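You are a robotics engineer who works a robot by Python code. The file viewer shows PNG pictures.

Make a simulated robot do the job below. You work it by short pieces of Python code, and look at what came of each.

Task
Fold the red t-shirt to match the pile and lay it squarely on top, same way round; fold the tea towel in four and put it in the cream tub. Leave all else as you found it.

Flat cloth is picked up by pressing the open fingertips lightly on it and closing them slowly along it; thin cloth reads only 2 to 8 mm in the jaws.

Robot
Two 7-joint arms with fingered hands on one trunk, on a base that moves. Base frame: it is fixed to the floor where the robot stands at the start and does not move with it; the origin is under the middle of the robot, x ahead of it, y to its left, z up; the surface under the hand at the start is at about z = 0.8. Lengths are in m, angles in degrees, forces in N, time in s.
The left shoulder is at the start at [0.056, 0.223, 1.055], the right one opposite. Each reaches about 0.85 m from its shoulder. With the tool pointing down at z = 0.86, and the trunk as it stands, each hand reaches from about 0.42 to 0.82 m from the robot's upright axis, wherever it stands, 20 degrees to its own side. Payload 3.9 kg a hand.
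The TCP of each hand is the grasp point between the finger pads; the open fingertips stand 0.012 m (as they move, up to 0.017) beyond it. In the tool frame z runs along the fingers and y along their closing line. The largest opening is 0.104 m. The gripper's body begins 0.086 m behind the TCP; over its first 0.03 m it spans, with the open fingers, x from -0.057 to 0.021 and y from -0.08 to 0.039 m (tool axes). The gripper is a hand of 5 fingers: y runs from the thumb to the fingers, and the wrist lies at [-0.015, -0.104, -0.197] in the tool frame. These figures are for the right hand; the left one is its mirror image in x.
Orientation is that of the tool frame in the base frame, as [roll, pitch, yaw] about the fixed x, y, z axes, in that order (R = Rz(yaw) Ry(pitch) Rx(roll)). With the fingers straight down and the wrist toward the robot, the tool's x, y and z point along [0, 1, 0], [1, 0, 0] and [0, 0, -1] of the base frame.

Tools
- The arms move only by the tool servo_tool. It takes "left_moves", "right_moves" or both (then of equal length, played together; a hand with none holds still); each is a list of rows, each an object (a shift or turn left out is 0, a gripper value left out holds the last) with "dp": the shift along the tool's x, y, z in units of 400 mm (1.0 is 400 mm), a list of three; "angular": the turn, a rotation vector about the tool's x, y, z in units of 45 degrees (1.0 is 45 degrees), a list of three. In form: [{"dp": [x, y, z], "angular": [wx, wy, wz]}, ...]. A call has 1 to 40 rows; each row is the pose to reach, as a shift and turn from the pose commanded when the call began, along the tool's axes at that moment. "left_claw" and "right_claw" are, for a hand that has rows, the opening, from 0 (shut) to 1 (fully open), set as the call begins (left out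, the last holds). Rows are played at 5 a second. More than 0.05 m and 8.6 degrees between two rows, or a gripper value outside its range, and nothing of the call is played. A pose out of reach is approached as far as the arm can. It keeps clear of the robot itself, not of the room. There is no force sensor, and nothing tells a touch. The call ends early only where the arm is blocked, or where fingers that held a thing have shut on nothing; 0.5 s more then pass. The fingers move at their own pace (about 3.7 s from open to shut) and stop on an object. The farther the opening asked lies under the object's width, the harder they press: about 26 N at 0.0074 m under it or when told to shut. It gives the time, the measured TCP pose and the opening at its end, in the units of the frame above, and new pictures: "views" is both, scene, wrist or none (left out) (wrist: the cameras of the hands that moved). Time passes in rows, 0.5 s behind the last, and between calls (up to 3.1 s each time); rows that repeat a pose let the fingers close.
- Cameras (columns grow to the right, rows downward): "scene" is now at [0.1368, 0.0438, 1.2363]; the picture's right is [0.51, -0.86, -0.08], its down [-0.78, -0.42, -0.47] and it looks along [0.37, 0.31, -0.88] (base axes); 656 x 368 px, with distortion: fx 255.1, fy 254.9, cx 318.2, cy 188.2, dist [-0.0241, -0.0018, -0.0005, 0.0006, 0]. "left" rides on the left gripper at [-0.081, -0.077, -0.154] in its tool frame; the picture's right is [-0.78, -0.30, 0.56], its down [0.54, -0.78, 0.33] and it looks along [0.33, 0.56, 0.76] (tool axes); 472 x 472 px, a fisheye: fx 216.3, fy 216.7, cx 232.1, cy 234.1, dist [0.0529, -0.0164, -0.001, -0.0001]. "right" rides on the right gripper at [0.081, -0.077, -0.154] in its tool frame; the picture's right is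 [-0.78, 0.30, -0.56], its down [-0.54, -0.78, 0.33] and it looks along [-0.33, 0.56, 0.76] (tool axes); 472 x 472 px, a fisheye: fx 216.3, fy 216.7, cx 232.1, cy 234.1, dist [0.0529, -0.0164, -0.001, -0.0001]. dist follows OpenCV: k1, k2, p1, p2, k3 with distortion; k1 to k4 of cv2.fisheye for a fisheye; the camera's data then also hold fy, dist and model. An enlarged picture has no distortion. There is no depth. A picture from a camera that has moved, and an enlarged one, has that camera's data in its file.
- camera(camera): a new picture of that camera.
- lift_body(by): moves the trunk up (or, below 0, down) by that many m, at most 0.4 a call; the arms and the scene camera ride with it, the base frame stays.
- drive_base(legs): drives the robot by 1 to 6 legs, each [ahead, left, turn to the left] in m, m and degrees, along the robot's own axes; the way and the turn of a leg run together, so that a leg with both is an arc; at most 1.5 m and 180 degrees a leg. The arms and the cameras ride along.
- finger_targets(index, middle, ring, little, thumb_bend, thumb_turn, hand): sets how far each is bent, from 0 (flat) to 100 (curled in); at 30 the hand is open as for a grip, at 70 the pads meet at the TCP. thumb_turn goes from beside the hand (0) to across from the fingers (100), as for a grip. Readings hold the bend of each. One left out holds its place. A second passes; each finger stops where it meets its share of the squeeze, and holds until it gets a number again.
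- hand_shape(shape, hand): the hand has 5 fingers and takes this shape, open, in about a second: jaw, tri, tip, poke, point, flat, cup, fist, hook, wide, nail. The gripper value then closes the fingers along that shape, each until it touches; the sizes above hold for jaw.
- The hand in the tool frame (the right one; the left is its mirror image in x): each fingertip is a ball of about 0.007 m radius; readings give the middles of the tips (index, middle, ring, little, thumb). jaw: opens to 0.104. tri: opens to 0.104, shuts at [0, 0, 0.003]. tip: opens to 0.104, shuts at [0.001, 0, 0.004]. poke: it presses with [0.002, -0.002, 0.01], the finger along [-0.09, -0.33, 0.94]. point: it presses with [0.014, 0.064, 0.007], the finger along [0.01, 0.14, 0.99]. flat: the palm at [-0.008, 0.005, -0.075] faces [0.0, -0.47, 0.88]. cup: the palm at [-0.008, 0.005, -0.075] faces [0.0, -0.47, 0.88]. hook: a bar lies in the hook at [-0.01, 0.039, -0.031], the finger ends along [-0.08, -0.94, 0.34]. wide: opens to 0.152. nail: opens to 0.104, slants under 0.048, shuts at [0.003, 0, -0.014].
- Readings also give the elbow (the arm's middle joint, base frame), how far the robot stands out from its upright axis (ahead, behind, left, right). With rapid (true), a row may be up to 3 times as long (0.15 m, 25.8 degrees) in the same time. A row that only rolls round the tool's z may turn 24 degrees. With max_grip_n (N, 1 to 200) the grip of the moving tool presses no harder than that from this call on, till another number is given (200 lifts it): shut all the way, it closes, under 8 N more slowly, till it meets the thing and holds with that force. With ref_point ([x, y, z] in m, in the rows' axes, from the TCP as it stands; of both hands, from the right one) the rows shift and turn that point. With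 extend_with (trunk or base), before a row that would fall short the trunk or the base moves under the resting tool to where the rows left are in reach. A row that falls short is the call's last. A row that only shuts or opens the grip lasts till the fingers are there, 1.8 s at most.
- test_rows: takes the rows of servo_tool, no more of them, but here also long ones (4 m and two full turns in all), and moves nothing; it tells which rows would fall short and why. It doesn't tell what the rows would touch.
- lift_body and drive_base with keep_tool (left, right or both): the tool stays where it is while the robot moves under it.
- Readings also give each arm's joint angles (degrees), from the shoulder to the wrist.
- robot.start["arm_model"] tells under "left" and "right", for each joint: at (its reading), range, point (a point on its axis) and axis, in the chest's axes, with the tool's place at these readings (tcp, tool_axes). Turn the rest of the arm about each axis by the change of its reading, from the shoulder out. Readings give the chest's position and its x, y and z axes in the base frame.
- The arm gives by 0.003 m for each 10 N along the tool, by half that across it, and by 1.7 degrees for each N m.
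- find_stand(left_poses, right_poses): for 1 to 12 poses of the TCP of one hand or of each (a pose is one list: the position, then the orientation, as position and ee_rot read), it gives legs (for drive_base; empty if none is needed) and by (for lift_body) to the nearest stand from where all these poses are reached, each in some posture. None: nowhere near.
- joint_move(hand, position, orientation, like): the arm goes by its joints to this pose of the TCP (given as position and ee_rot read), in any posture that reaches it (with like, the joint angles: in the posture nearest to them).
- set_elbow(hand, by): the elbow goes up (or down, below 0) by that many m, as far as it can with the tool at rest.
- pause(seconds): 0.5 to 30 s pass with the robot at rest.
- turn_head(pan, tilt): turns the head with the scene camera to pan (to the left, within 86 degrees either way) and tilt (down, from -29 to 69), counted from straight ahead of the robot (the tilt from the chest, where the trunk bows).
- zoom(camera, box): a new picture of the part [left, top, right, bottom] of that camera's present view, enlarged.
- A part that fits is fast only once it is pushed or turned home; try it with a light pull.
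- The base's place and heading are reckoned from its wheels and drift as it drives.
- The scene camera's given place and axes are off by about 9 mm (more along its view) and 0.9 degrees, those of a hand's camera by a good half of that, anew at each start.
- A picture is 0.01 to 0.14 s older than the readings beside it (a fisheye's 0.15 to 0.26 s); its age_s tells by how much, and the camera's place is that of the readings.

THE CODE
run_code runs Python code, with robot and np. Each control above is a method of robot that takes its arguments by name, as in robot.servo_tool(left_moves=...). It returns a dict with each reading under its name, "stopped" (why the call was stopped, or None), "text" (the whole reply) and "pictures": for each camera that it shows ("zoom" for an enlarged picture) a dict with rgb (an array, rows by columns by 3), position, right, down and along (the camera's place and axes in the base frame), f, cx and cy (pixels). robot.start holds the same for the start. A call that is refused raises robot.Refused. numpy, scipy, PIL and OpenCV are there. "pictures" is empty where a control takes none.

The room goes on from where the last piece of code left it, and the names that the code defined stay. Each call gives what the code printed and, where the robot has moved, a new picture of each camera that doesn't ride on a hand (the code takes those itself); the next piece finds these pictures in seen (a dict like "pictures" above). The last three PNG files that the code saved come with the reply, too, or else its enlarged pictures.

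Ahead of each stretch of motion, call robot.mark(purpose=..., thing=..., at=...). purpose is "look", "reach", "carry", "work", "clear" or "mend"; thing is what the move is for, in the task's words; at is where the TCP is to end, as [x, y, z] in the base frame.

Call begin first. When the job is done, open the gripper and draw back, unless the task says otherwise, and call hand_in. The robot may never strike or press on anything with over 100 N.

Request:
begin()

```text
The code runs in /workdir/runs/start0.
t: 0.0
left_position: [0.3461, 0.369, 0.9692]
left_ee_rot: [-179.8, 0.1, 90.0]
left_gripper_width: 0.1037
left_shape: jaw
left_bend: [30.0, 30.0, 30.0, 30.0, 30.0, 97.0]
left_fingertips: [[-0.0051, 0.0581, 0.0026], [0.0108, 0.0585, 0.0036], [0.0267, 0.0601, 0.0003], [0.0429, 0.0571, -0.0194], [-0.0004, -0.0587, 0.0019]]
left_joint angles: [9.5, 73.1, 39.6, 137.0, 82.0, -101.0, 35.7]
left_elbow: [0.072, 0.54, 0.972]
right_position: [0.4341, -0.0442, 0.9284]
right_ee_rot: [-179.9, 0.1, 89.8]
right_gripper_width: 0.1037
right_shape: jaw
right_bend: [30.0, 30.0, 30.0, 30.0, 30.0, 97.0]
right_fingertips: [[0.0064, 0.058, 0.0033], [-0.0113, 0.0592, 0.0044], [-0.0283, 0.0588, -0.0007], [-0.0434, 0.0569, -0.0187], [-0.0003, -0.0596, 0.002]]
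right_joint angles: [108.4, 28.4, -84.4, 125.3, -114.6, 97.4, -85.9]
right_elbow: [0.35, -0.362, 1.104]
trunk travel left (down, up): [-0.179, 0.212]
robot x, y, heading: [-0.0005, 0.0013, 0.1]
stands out: [0.51, 0.42, 0.62, 0.42]
chest position: [0.0175, 0.0015, 1.0611]
chest axes: [[0.9869, -0.0002, -0.1614], [0.0, 1.0, -0.0014], [0.1614, 0.0014, 0.9869]]
head pan, tilt: [31.2, 53.6]
at 0 s; pictures: scene
```

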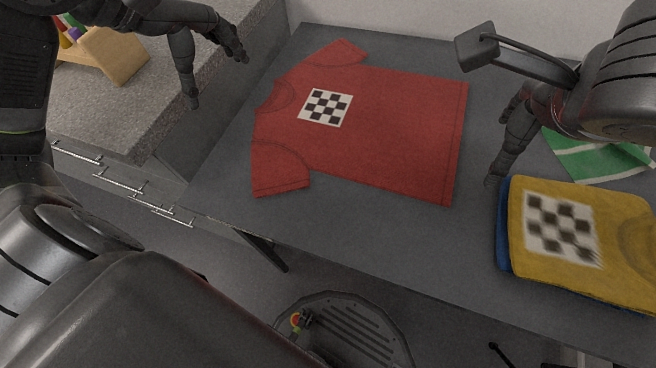

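```python
from PIL import Image
import json
print(robot.start.keys())
print({k:v for k,v in robot.start.items() if k not in ('pictures','text')})
def save(p,name,scale=1):
    im=Image.fromarray(p['rgb'])
    if scale!=1: im=im.resize((int(im.width*scale),int(im.height*scale)),Image.LANCZOS)
    im.save(name)
s=robot.camera(camera='scene')['pictures']['scene']
print({k:v for k,v in s.items() if k!='rgb'})
l=robot.camera(camera='left')['pictures']['left']
r=robot.camera(camera='right')['pictures']['right']
print({k:v for k,v in l.items() if k!='rgb'})
save(s,'s.png',2);save(l,'l.png',2);save(r,'r.png',2)
```

```text
dict_keys(['stopped', 'text', 't', 'left_position', 'left_ee_rot', 'left_gripper_width', 'left_shape', 'left_bend', 'left_fingertips', 'left_joint angles', 'left_elbow', 'right_position', 'right_ee_rot', 'right_gripper_width', 'right_shape', 'right_bend', 'right_fingertips', 'right_joint angles', 'right_elbow', 'trunk travel left (down, up)', 'robot x, y, heading', 'stands out', 'chest position', 'chest axes', 'head pan, tilt', 'pictures', 'arm_model'])
{'stopped': None, 't': 0.0, 'left_position': [0.3461, 0.369, 0.9692], 'left_ee_rot': [-179.8, 0.1, 90.0], 'left_gripper_width': 0.1037, 'left_shape': 'jaw', 'left_bend': [30.0, 30.0, 30.0, 30.0, 30.0, 97.0], 'left_fingertips': [[-0.0051, 0.0581, 0.0026], [0.0108, 0.0585, 0.0036], [0.0267, 0.0601, 0.0003], [0.0429, 0.0571, -0.0194], [-0.0004, -0.0587, 0.0019]], 'left_joint angles': [9.5, 73.1, 39.6, 137.0, 82.0, -101.0, 35.7], 'left_elbow': [0.072, 0.54, 0.972], 'right_position': [0.4341, -0.0442, 0.9284], 'right_ee_rot': [-179.9, 0.1, 89.8], 'right_gripper_width': 0.1037, 'right_shape': 'jaw', 'right_bend': [30.0, 30.0, 30.0, 30.0, 30.0, 97.0], 'right_fingertips': [[0.0064, 0.058, 0.0033], [-0.0113, 0.0592, 0.0044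], [-0.0283, 0.0588, -0.0007], [-0.0434, 0.0569, -0.0187], [-0.0003, -0.0596, 0.002]], 'right_joint angles': [108.4, 28.4, -84.4, 125.3, -114.6, 97.4, -85.9], 'right_elbow': [0.35, -0.362, 1.104], 'trunk travel left (down, up)': [-0.179, 0.212], 'robot x, y, heading': [-0.0005, 0.0013, 0.1], 'stands out': [0.51, 0.42, 0.62, 0.42], 'chest position': [0.0175, 0.0015, 1.0611], 'chest axes': [[0.9869, -0.0002, -0.1614], [0.0, 1.0, -0.0014], [0.1614, 0.0014, 0.9869]], 'head pan, tilt': [31.2, 53.6], 'arm_model': {'left': {'at': [9.52, 73.09, 39.57, 136.96, 81.98, -100.99, 35.69], 'range': [[-66.0, 170.0], [-23.0, 147.0], [-147.0, 147.0], [2.0, 144.0], [-164.0, 164.0], [-115.0, 115.0], [-172.0, 172.0]], 'point': [[0.0389, 0.152, 0.0007], [0.0389, 0.2215, 0.0008], [0.0436, 0.3156, -0.0272], [0.0679, 0.5388, -0.0781], [0.1182, 0.499, -0.003], [0.2034, 0.381, 0.1423], [0.2431, 0.3811, 0.1042]], 'axis': [[0.0002, -1.0, -0.0014], [0.9861, 0.0, 0.1663], [-0.0482, -0.9572, 0.2854], [0.7509, -0.2231, -0.6216], [-0.4143, 0.5738, -0.7065], [-0.4045, -0.8114, -0.4218], [-0.7214, -0.0005, 0.6926]], 'slides': [False, False, False, False, False, False, False], 'tcp': [0.338, 0.3662, -0.0358], 'tool_axes': [[0.0006, 1.0, 0.0013], [0.9872, -0.0008, 0.1593], [0.1593, 0.0012, -0.9872]]}, 'right': {'at': [108.36, 28.44, -84.38, 125.26, -114.55, 97.44, -85.89], 'range': [[-66.0, 170.0], [-23.0, 147.0], [-147.0, 147.0], [2.0, 144.0], [-164.0, 164.0], [-115.0, 115.0], [-172.0, 172.0]], 'point': [[0.039, -0.1551, 0.0003], [0.039, -0.2246, 0.0002], [0.121, -0.2714, 0.0274], [0.3207, -0.3631, 0.0958], [0.3257, -0.2651, 0.1069], [0.2969, -0.0616, 0.115], [0.3366, -0.0617, 0.0769]], 'axis': [[0.0002, -1.0, -0.0014], [0.3158, 0.0014, -0.9488], [0.8344, -0.4764, 0.2771], [-0.3585, -0.0874, 0.9294], [-0.1399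, 0.9894, 0.0391], [-0.6905, -0.0692, -0.72], [0.7218, -0.0015, -0.6921]], 'slides': [False, False, False, False, False, False, False], 'tcp': [0.4316, -0.0469, -0.063], 'tool_axes': [[0.0029, 1.0, 0.0008], [0.9871, -0.0029, 0.1599], [0.1599, 0.0003, -0.9871]]}}}
{'position': array([0.1368, 0.0438, 1.2363]), 'right': array([ 0.5111, -0.8556, -0.0824]), 'down': array([-0.7751, -0.4173, -0.4744]), 'along': array([ 0.3715,  0.3063, -0.8765]), 'f': 255.1, 'cx': 318.2, 'cy': 188.2, 'fy': 254.9, 'dist': array([-0.0241, -0.0018, -0.0005,  0.0006,  0.    ]), 'model': 'radial', 'age_s': 0.051}
{'position': array([0.2696, 0.2874, 1.123 ]), 'right': array([-0.2987, -0.7771, -0.5541]), 'down': array([-0.7775,  0.5348, -0.331 ]), 'along': array([ 0.5534,  0.3319, -0.7639]), 'f': 216.3, 'cx': 232.1, 'cy': 234.1, 'fy': 216.7, 'dist': array([ 0.0529, -0.0164, -0.001 , -0.0001]), 'model': 'fisheye', 'age_s': 0.202}
at 0 s; pictures: s.png, l.png, r.png
```

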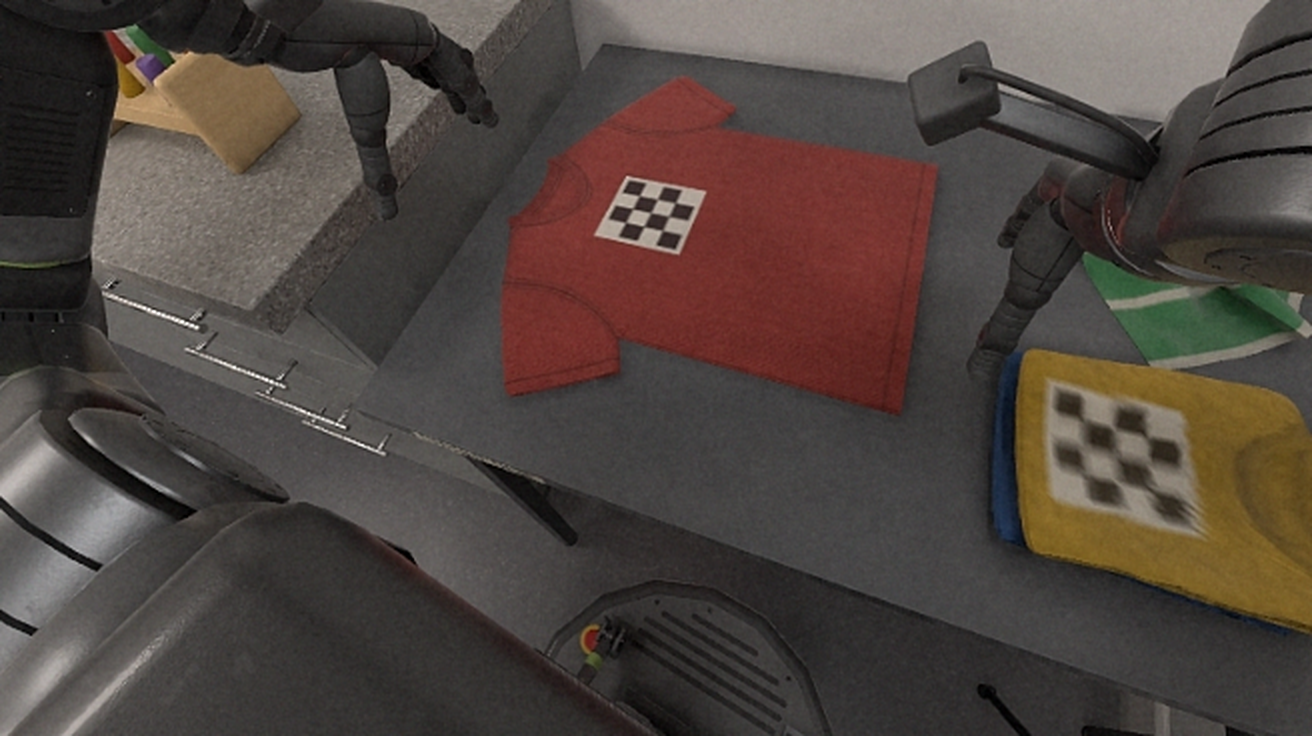

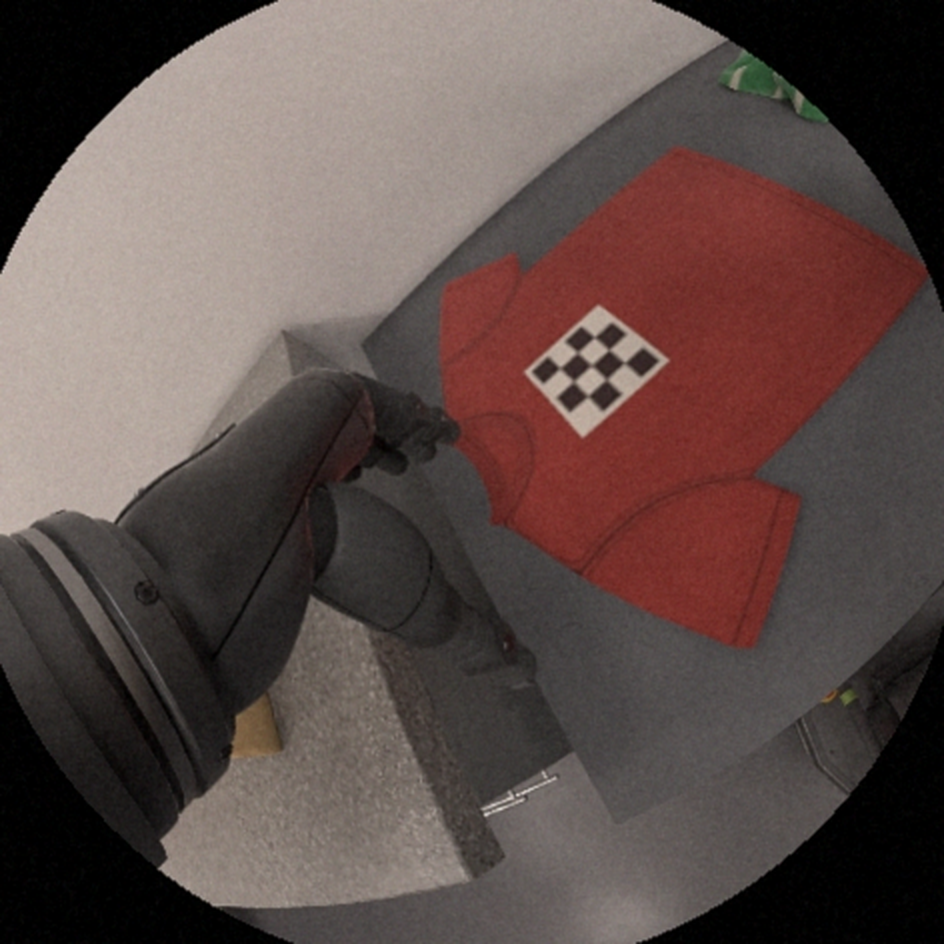

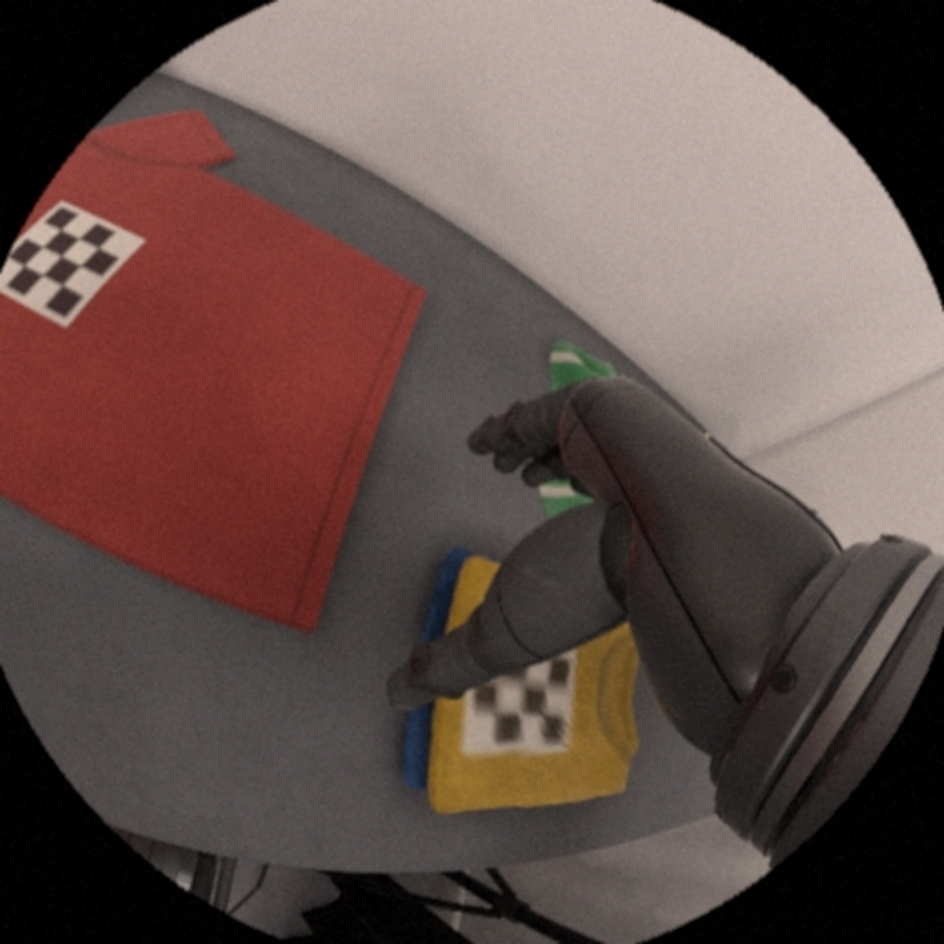

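```python
import cv2
S0=s;L0=l;R0=r
robot.mark(purpose="look",thing="pile, tea towel and cream tub",at=[0.4341,-0.0442,0.9284])
o=robot.turn_head(pan=-35,tilt=48)
S1=o['pictures']['scene']
print({k:v for k,v in S1.items() if k!='rgb'})
save(S1,'s.png',2)
```

```text
{'position': array([ 0.1402, -0.0484,  1.2442]), 'right': array([-0.5664, -0.8187,  0.0938]), 'down': array([-0.7081,  0.4254, -0.5635]), 'along': array([ 0.4215, -0.3856, -0.8207]), 'f': 255.1, 'cx': 318.2, 'cy': 188.2, 'fy': 254.9, 'dist': array([-0.0241, -0.0018, -0.0005,  0.0006,  0.    ]), 'model': 'radial', 'age_s': 0.019}
at 2 s; pictures: scene, s.png
```

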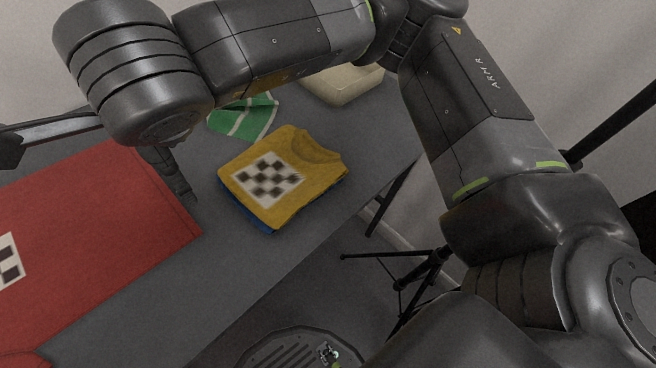

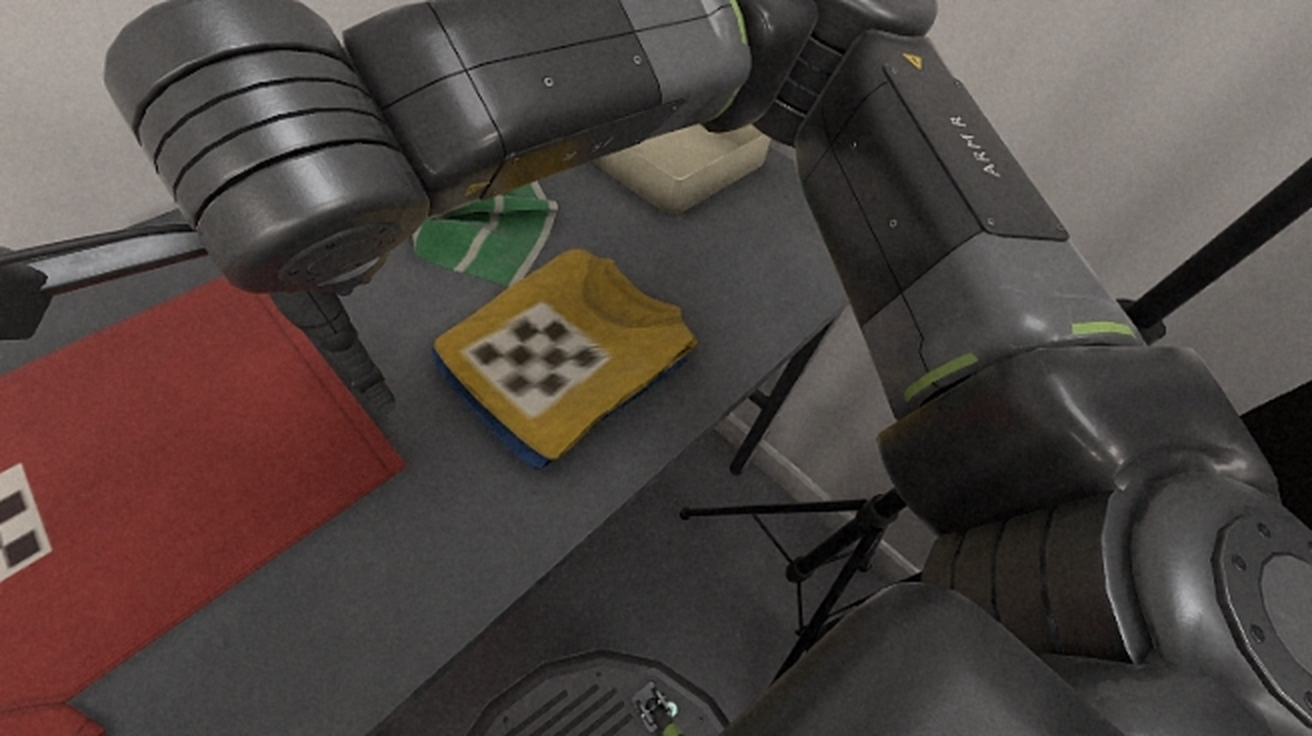

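```python
from scipy.spatial.transform import Rotation as Rot
from PIL import ImageDraw
def camR(p): 
    M=np.array([p['right'],p['down'],p['along']],float)
    U,_,Vt=np.linalg.svd(M); return U@Vt
def proj(p,P):
    P=np.asarray(P,float); sh=P.shape[:-1]; P=P.reshape(-1,3)
    c=(P-np.array(p['position']))@camR(p).T
    fx=p['f'];fy=p.get('fy',fx); d=p.get('dist')
    if p.get('model')=='fisheye':
        rr=np.hypot(c[:,0],c[:,1]); th=np.arctan2(rr,c[:,2])
        td=th*(1+d[0]*th**2+d[1]*th**4+d[2]*th**6+d[3]*th**8)
        x=c[:,0]/np.maximum(rr,1e-9)*td;y=c[:,1]/np.maximum(rr,1e-9)*td
        bad=th>1.3
    else:
        z=np.maximum(c[:,2],1e-6); x=c[:,0]/z;y=c[:,1]/z; r2=x*x+y*y
        bad=(c[:,2]<=0.01)|(r2>3.5)
        if d is not None:
            k=1+d[0]*r2+d[1]*r2**2+d[4]*r2**3
            x,y=x*k+2*d[2]*x*y+d[3]*(r2+2*x*x), y*k+d[2]*(r2+2*y*y)+2*d[3]*x*y
    uv=np.stack([fx*x+p['cx'],fy*y+p['cy']],1); uv[bad]=-1e4
    return uv.reshape(sh+(2,))
def ray(p,uv):
    K=np.array([[p['f'],0,p['cx']],[0,p.get('fy',p['f']),p['cy']],[0,0,1.]])
    a=np.array(uv,float).reshape(1,1,2); d=p.get('dist')
    if p.get('model')=='fisheye': n=cv2.fisheye.undistortPoints(a,K,np.array(d,float))[0,0]
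    else: n=cv2.undistortPoints(a,K,None if d is None else np.array(d,float))[0,0]
    v=camR(p).T@np.array([n[0],n[1],1.]); return v/np.linalg.norm(v)
def onz(p,uv,z):
    v=ray(p,uv);o=np.array(p['position']); return o+v*(z-o[2])/v[2]
def tri(*obs):
    A=np.zeros((3,3));b=np.zeros(3)
    for p,uv in obs:
        v=ray(p,uv);M=np.eye(3)-np.outer(v,v);A+=M;b+=M@np.array(p['position'])
    X=np.linalg.solve(A,b)
    res=[np.linalg.norm(np.cross(X-np.array(p['position']),ray(p,uv))) for p,uv in obs]
    return X.round(4),np.round(res,4)
def ortho(p,z,xr=(0.2,0.9),yr=(-0.8,0.6),res=0.001,grid=0.05,gain=1.3):
    xs=np.arange(xr[1],xr[0],-res);ys=np.arange(yr[1],yr[0],-res)
    X,Y=np.meshgrid(xs,ys,indexing='ij')
    uv=proj(p,np.stack([X,Y,np.full_like(X,z)],-1)).astype(np.float32)
    im=cv2.remap(p['rgb'],uv[...,0],uv[...,1],cv2.INTER_CUBIC)
    im=np.clip(im*gain,0,255).astype(np.uint8)
    I=Image.fromarray(im)
    if grid:
        D=ImageDraw.Draw(I,'RGBA')
        for x in np.arange(np.ceil(xr[0]/grid)*grid,xr[1],grid):
            v=(xr[1]-x)/res;D.line([(0,v),(I.width,v)],fill=(0,255,255,60));D.text((2,v),f'{x:.2f}',fill=(255,255,0,255))
        for y in np.arange(np.ceil(yr[0]/grid)*grid,yr[1],grid):
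            u=(yr[1]-y)/res;D.line([(u,0),(u,I.height)],fill=(0,255,255,60));D.text((u+2,2),f'{y:.2f}',fill=(255,255,0,255))
    return I
# triangulate
pts={'hemnear':[(S0,(900/2,414/2)),(R0,(314/2,632/2)),(S1,(406/2,466/2)),(L0,(930/2,267/2))],
'hemfar':[(S0,(938/2,165/2)),(R0,(427/2,292/2)),(L0,(678/2,148/2))],
'print1':[(S0,(707/2,191/2)),(R0,(146/2,239/2)),(L0,(599/2,305/2))],
'print2':[(S0,(681/2,254/2)),(R0,(66/2,327/2)),(L0,(669/2,360/2)),(S1,(52/2,551/2))],
'print3':[(S0,(627/2,176/2)),(R0,(62/2,200/2)),(L0,(525/2,372/2))],
'sleevefar':[(S0,(736/2,108/2)),(R0,(236/2,156/2)),(L0,(517/2,254/2))],
'sleevenear':[(S0,(509/2,397/2)),(L0,(753/2,649/2))],
'pileprint':[(S0,(1051/2,497/2)),(R0,(464/2,753/2)),(S1,(534/2,418/2))],
'tablecorner':[(S0,(602/2,44/2)),(L0,(361/2,346/2))],
'tablecorner2':[(S0,(349/2,408/2)),(L0,(616/2,823/2))],
'counter':[(S0,(252/2,307/2)),(L0,(472/2,877/2))],
}
for k,v in pts.items(): print(k,*tri(*[(p,(u[0]-.25,u[1]-.25)) for p,u in v]))
```

```text
hemnear [ 0.3869 -0.0246  0.8231] [0.0044 0.0004 0.0049 0.0031]
hemfar [0.6943 0.025  0.8232] [0.0079 0.0044 0.0041]
print1 [0.5551 0.2356 0.8218] [0.0055 0.0041 0.0017]
print2 [0.4582 0.222  0.8241] [0.0013 0.0062 0.0023 0.008 ]
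print3 [0.5397 0.3299 0.8213] [0.0076 0.0047 0.0033]
sleevefar [0.6962 0.2645 0.8242] [0.01   0.0066 0.0038]
sleevenear [0.2447 0.2836 0.8155] [0.0064 0.0064]
pileprint [ 0.3508 -0.1306  0.8576] [0.0047 0.0032 0.0016]
tablecorner [0.7041 0.4737 0.859 ] [0.0032 0.0032]
tablecorner2 [0.1613 0.4241 0.7999] [0.011 0.011]
counter [0.1799 0.4768 0.9089] [0.0101 0.0101]
at 2 s; pictures: none, as the robot has not moved
```

```python
a=ortho(S0,0.822,xr=(0.1,0.85),yr=(-0.7,0.6),gain=1.4);a.save('a.png')
b=ortho(S1,0.822,xr=(0.1,0.85),yr=(-0.9,0.4),gain=1.4);b.save('b.png')
c=ortho(R0,0.822,xr=(0.1,0.85),yr=(-0.7,0.6),gain=1.4);c.save('c.png')
```

```text
at 2 s; pictures: a.png, b.png, c.png
```

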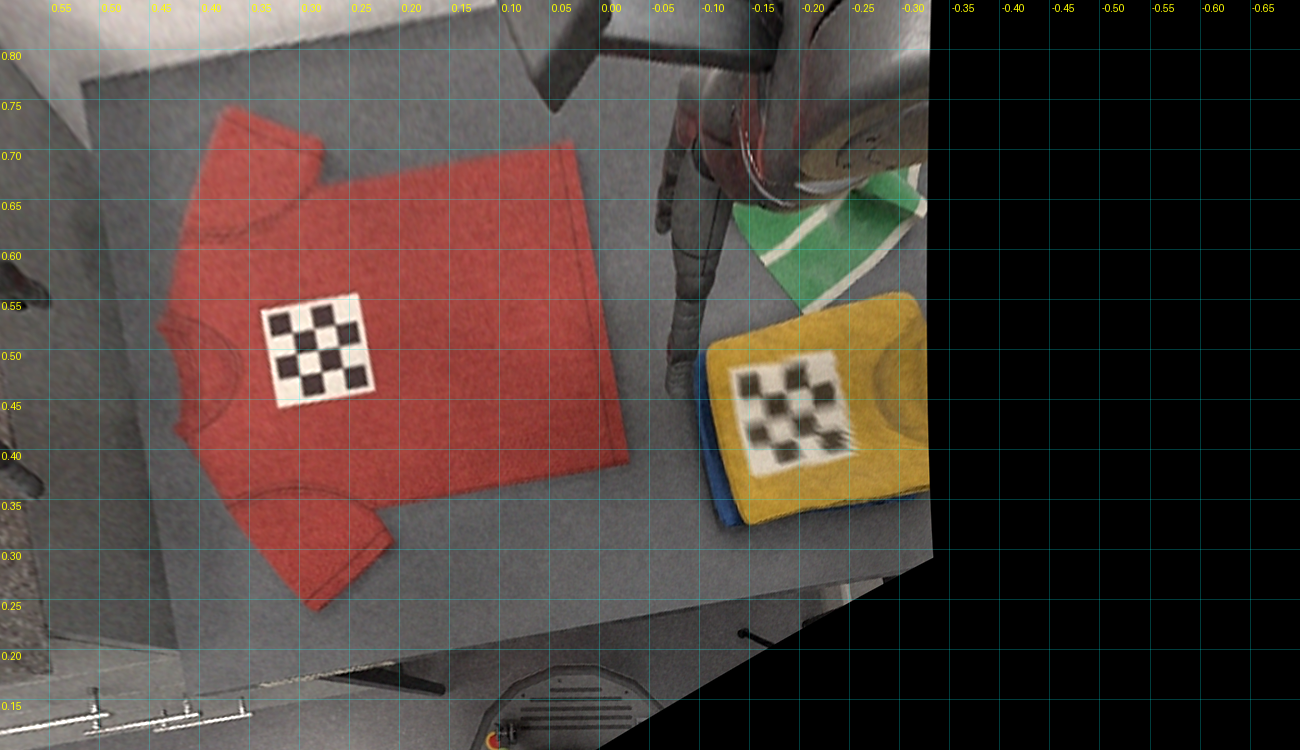

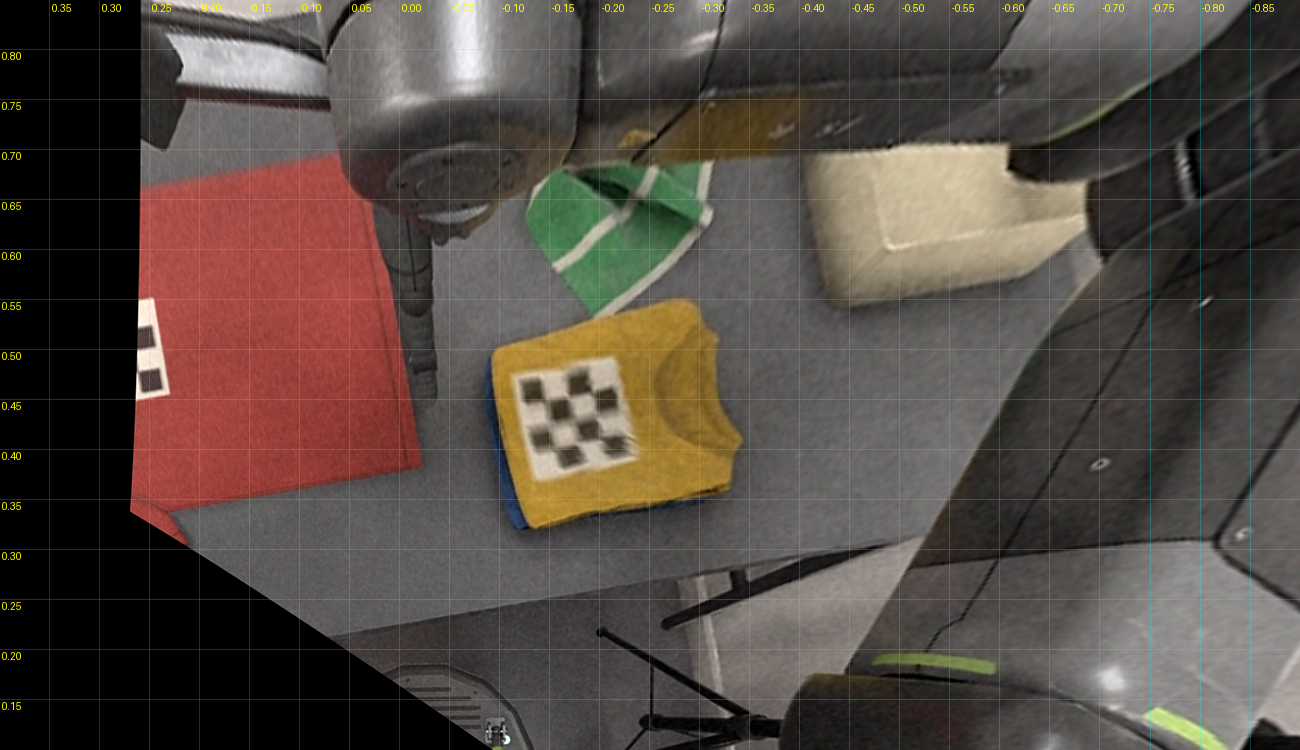

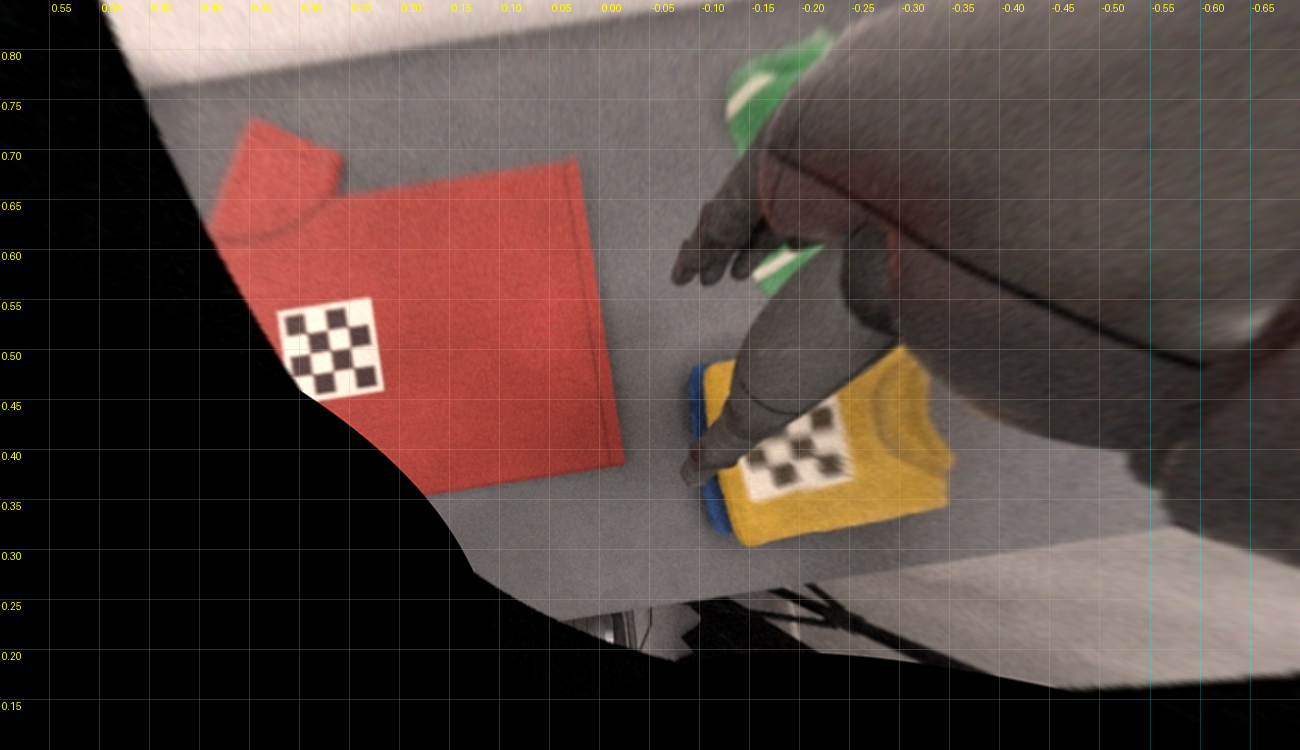

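```python
Z1=robot.zoom(camera='scene',box=[200,105,370,250])['pictures']['zoom']
Z2=robot.zoom(camera='left',box=[200,110,420,340])['pictures']['zoom']
Z3=robot.zoom(camera='right',box=[180,250,340,420])['pictures']['zoom']
print(Z1['rgb'].shape,{k:v for k,v in Z1.items() if k!='rgb'})
def saveg(p,name,g=1.4,scale=1):
    im=Image.fromarray(np.clip(p['rgb']*g,0,255).astype(np.uint8))
    if scale!=1: im=im.resize((int(im.width*scale),int(im.height*scale)),Image.LANCZOS)
    im.save(name)
saveg(Z1,'a.png',1.5,1.5);saveg(Z2,'b.png',1.5,1.5);saveg(Z3,'c.png',1.5,1.5)
```

```text
(373, 656, 3) {'position': array([ 0.1402, -0.0484,  1.2442]), 'right': array([-0.5664, -0.8187,  0.0938]), 'down': array([-0.7081,  0.4254, -0.5635]), 'along': array([ 0.4215, -0.3856, -0.8207]), 'f': 650.6, 'cx': 413.7, 'cy': 213.9, 'age_s': 0.019}
at 2 s; pictures: a.png, b.png, c.png
```

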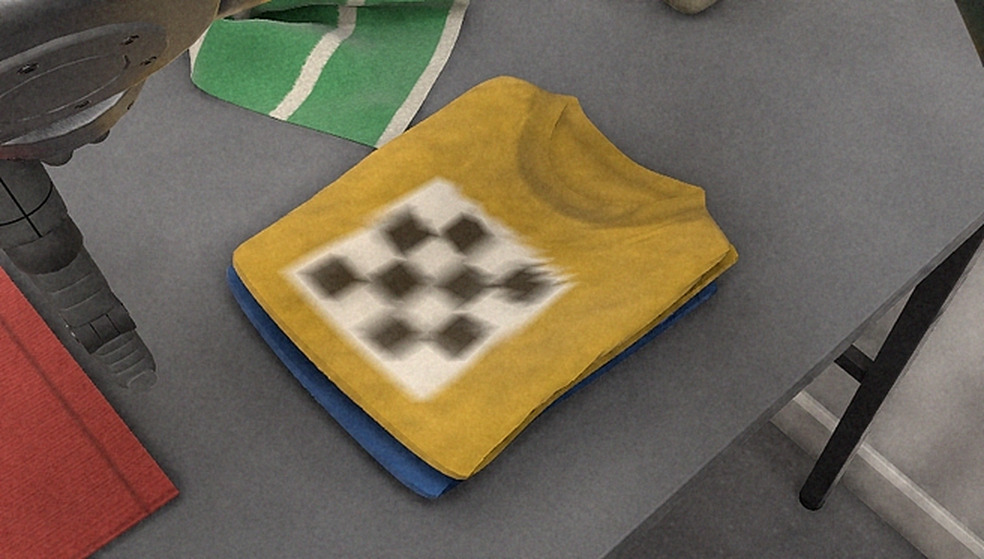

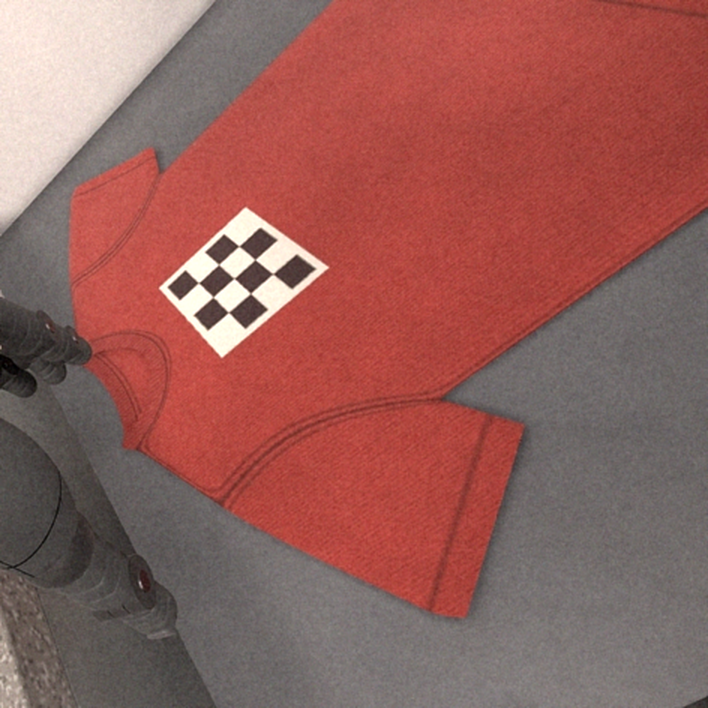

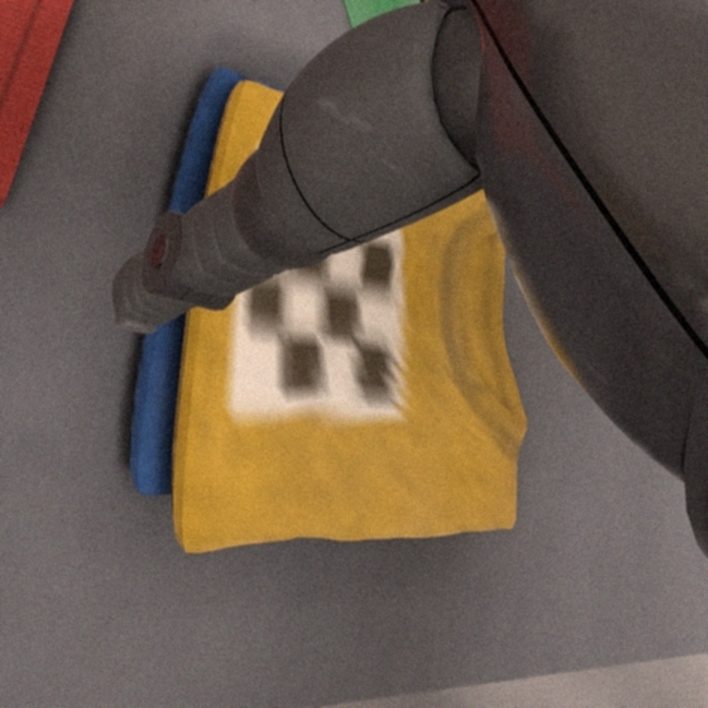

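```python
Z4=robot.zoom(camera='scene',box=[130,185,240,260])['pictures']['zoom']
Z5=robot.zoom(camera='left',box=[330,230,420,335])['pictures']['zoom']
Z6=robot.zoom(camera='left',box=[210,190,300,290])['pictures']['zoom']
saveg(Z4,'a.png',1.7,1.5);saveg(Z5,'b.png',1.5,1.7);saveg(Z6,'c.png',1.5,1.7)
```

```text
at 2 s; pictures: a.png, b.png, c.png
```

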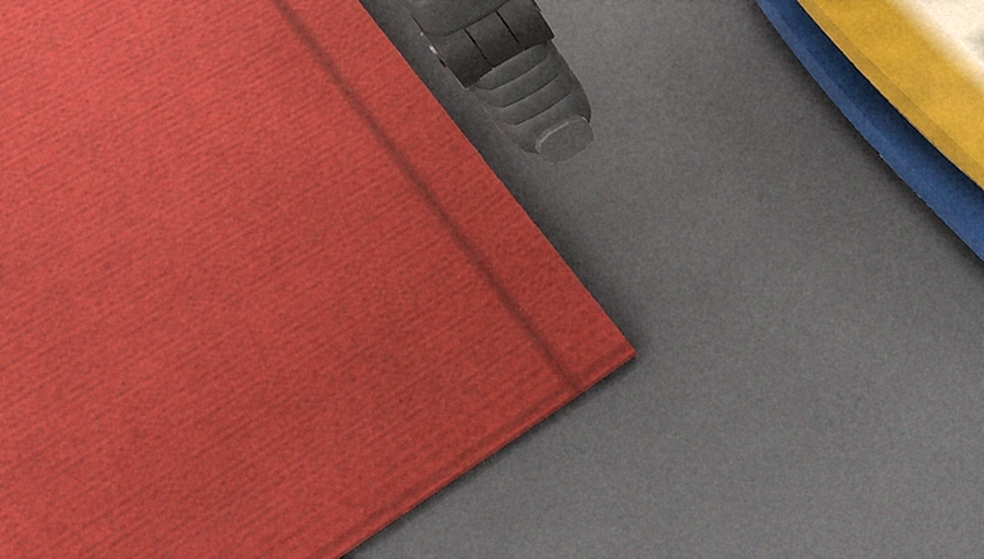

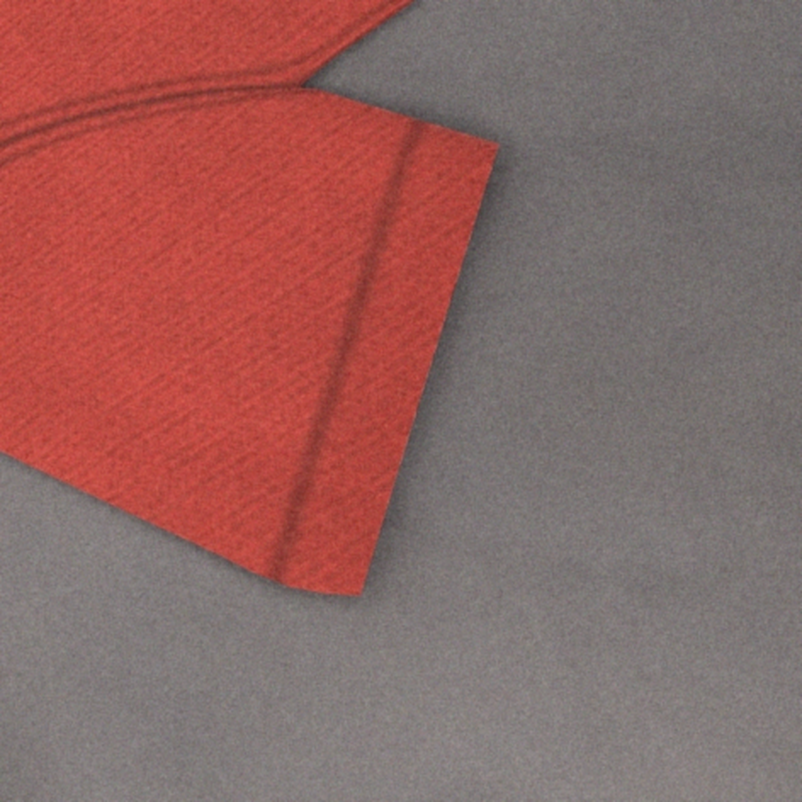

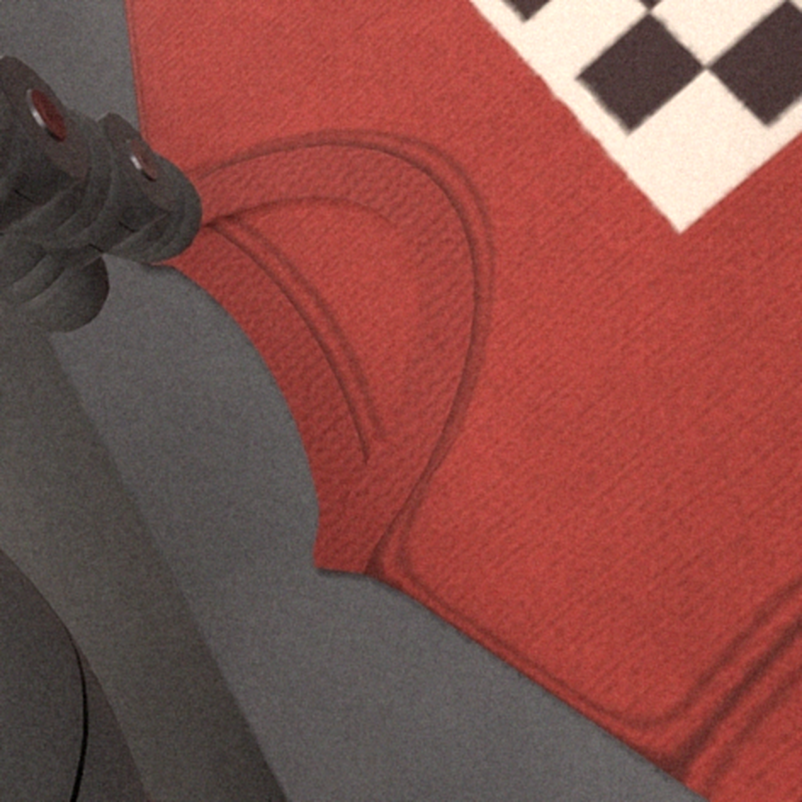

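```python
from scipy.optimize import least_squares
AM=robot.start['arm_model']
def fk(h,q,full=False):
    m=AM[h]; R=np.eye(3); t=np.zeros(3); P=[]
    for i in range(7):
        a=np.array(m['axis'][i]);a=a/np.linalg.norm(a);p=np.array(m['point'][i])
        P.append(R@p+t)
        Ri=cv2.Rodrigues(a*np.radians(q[i]-m['at'][i]))[0]
        t=R@(p-Ri@p)+t; R=R@Ri
    T=R@np.array(m['tcp'])+t; A=R@np.array(m['tool_axes']).T
    return (T,A,P) if full else (T,A)
def chest(o): return np.array(o['chest position']),np.array(o['chest axes']).T
def ik(h,p,R,ch,q0,w=0.0005):
    cp,cR=ch; pc=cR.T@(np.array(p)-cp); Rc=cR.T@R
    rg=np.array(AM[h]['range']); mid=rg.mean(1); half=(rg[:,1]-rg[:,0])/2
    def f(q):
        T,A=fk(h,q)
        return np.r_[(T-pc)*10,Rot.from_matrix(A@Rc.T).as_rotvec()*2,w*((q-mid)/half)**3*20]
    r=least_squares(f,np.clip(q0,rg[:,0]+1,rg[:,1]-1),bounds=(rg[:,0],rg[:,1]),x_scale=30,max_nfev=60)
    e=f(r.x); return r.x,np.linalg.norm(e[:3])/10,np.degrees(np.linalg.norm(e[3:6])/2)
TH=np.radians(9.5)
RT=Rot.from_euler('z',TH).as_matrix()
def T2B(F,L,z): return RT@np.array([F,L,z])
def B2T(p): return RT.T@np.array(p)
RD=np.array([[0,1,0],[1,0,0],[0,0,-1.]]).T
def ori(yaw=0,tilt=0,roll=0):
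    # yaw about z from the table's forward; tilt>0: fingers point ahead; roll about the hand's forward axis
    return RT@Rot.from_euler('z',yaw,degrees=True).as_matrix()@Rot.from_euler('x',roll,degrees=True).as_matrix()@Rot.from_euler('y',-tilt,degrees=True).as_matrix()@RD
def pose(p,R): return list(map(float,p))+list(map(float,Rot.from_matrix(R).as_euler('xyz',degrees=True)))
st=robot.start
cp,cR=chest(st)
for up in (0,0.1,0.2):
  for back in (0,0.06,0.12):
    ch=(T2B(-back,0.1,0)+RT@cp+[0,0,up],RT@cR)
    out=[]
    for F,L,z,t in [(0.615,0.31,0.83,0),(0.64,0.31,1.18,40),(0.30,0.31,0.84,0),(0.30,0.31,0.84,-15),(0.36,0.31,0.84,0)]:
        q,e,a=ik('left',T2B(F,L,z),ori(0,t),ch,st['left_joint angles'])
        out.append(f"{e*1000:.0f}mm {a:.0f}d q4={q[3]:.0f} q6={q[5]:.0f}")
    print(up,back,out)
print('pen holder',tri((S0,(241/2,173/2)),(L0,(281/2,752/2))))
```

```text
0 0 ['0mm 0d q4=95 q6=-87', '0mm 0d q4=101 q6=-52', '44mm 14d q4=144 q6=-41', '18mm 6d q4=144 q6=-91', '17mm 5d q4=144 q6=-92']
0 0.06 ['0mm 0d q4=78 q6=-80', '0mm 0d q4=87 q6=-47', '17mm 5d q4=144 q6=-92', '0mm 0d q4=140 q6=-59', '0mm 0d q4=139 q6=-86']
0 0.12 ['0mm 0d q4=56 q6=-72', '0mm 0d q4=70 q6=-44', '0mm 0d q4=139 q6=-86', '0mm 0d q4=128 q6=-57', '0mm 0d q4=126 q6=-78']
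0.1 0 ['0mm 0d q4=91 q6=-77', '0mm 0d q4=111 q6=-52', '37mm 7d q4=144 q6=-81', '9mm 2d q4=144 q6=-86', '2mm 0d q4=144 q6=-84']
0.1 0.06 ['0mm 0d q4=73 q6=-71', '0mm 0d q4=96 q6=-64', '2mm 0d q4=144 q6=-84', '0mm 0d q4=136 q6=-84', '0mm 0d q4=134 q6=-77']
0.1 0.12 ['0mm 0d q4=50 q6=-61', '0mm 0d q4=80 q6=-56', '0mm 0d q4=134 q6=-77', '0mm 0d q4=125 q6=-79', '0mm 0d q4=122 q6=-75']
0.2 0 ['0mm 0d q4=80 q6=-64', '0mm 0d q4=114 q6=-70', '0mm 0d q4=139 q6=-72', '0mm 0d q4=135 q6=-83', '0mm 0d q4=132 q6=-73']
0.2 0.06 ['0mm 0d q4=61 q6=-57', '0mm 0d q4=100 q6=-63', '0mm 0d q4=132 q6=-73', '0mm 0d q4=126 q6=-80', '0mm 0d q4=122 q6=-72']
0.2 0.12 ['0mm 0d q4=31 q6=-43', '0mm 0d q4=83 q6=-54', '0mm 0d q4=122 q6=-72', '0mm 0d q4=115 q6=-80', '0mm 0d q4=112 q6=-70']
pen holder (array([0.2921, 0.655 , 0.8987]), array([0.01, 0.01]))
at 2 s; pictures: none, as the robot has not moved
```

```python
def orthoT(p,z,Fr=(0.2,0.87),Lr=(-0.7,0.5),res=0.001,grid=0.05,gain=1.4):
    xs=np.arange(Fr[1],Fr[0],-res);ys=np.arange(Lr[1],Lr[0],-res)
    X,Y=np.meshgrid(xs,ys,indexing='ij')
    P=np.stack([X,Y,np.full_like(X,z)],-1)@RT.T
    uv=proj(p,P).astype(np.float32)
    im=cv2.remap(p['rgb'],uv[...,0],uv[...,1],cv2.INTER_CUBIC)
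    im=np.clip(im*gain,0,255).astype(np.uint8)
    I=Image.fromarray(im)
    if grid:
        D=ImageDraw.Draw(I,'RGBA')
        for x in np.arange(np.ceil(Fr[0]/grid)*grid,Fr[1],grid):
            v=(Fr[1]-x)/res;D.line([(0,v),(I.width,v)],fill=(0,255,255,70));D.text((2,v),f'{x:.2f}',fill=(255,255,0,255))
        for y in np.arange(np.ceil(Lr[0]/grid)*grid,Lr[1],grid):
            u=(Lr[1]-y)/res;D.line([(u,0),(u,I.height)],fill=(0,255,255,70));D.text((u+2,2),f'{y:.2f}',fill=(255,255,0,255))
    return I
orthoT(L0,0.822,Lr=(-0.4,0.7),Fr=(0.15,0.9)).save('a.png')
orthoT(R0,0.822,Lr=(-0.6,0.5),Fr=(0.15,0.9)).save('b.png')
orthoT(Z1,0.857,Lr=(-0.5,-0.1),Fr=(0.22,0.55),res=0.0005).save('c.png')
```

```text
at 2 s; pictures: a.png, b.png, c.png
```

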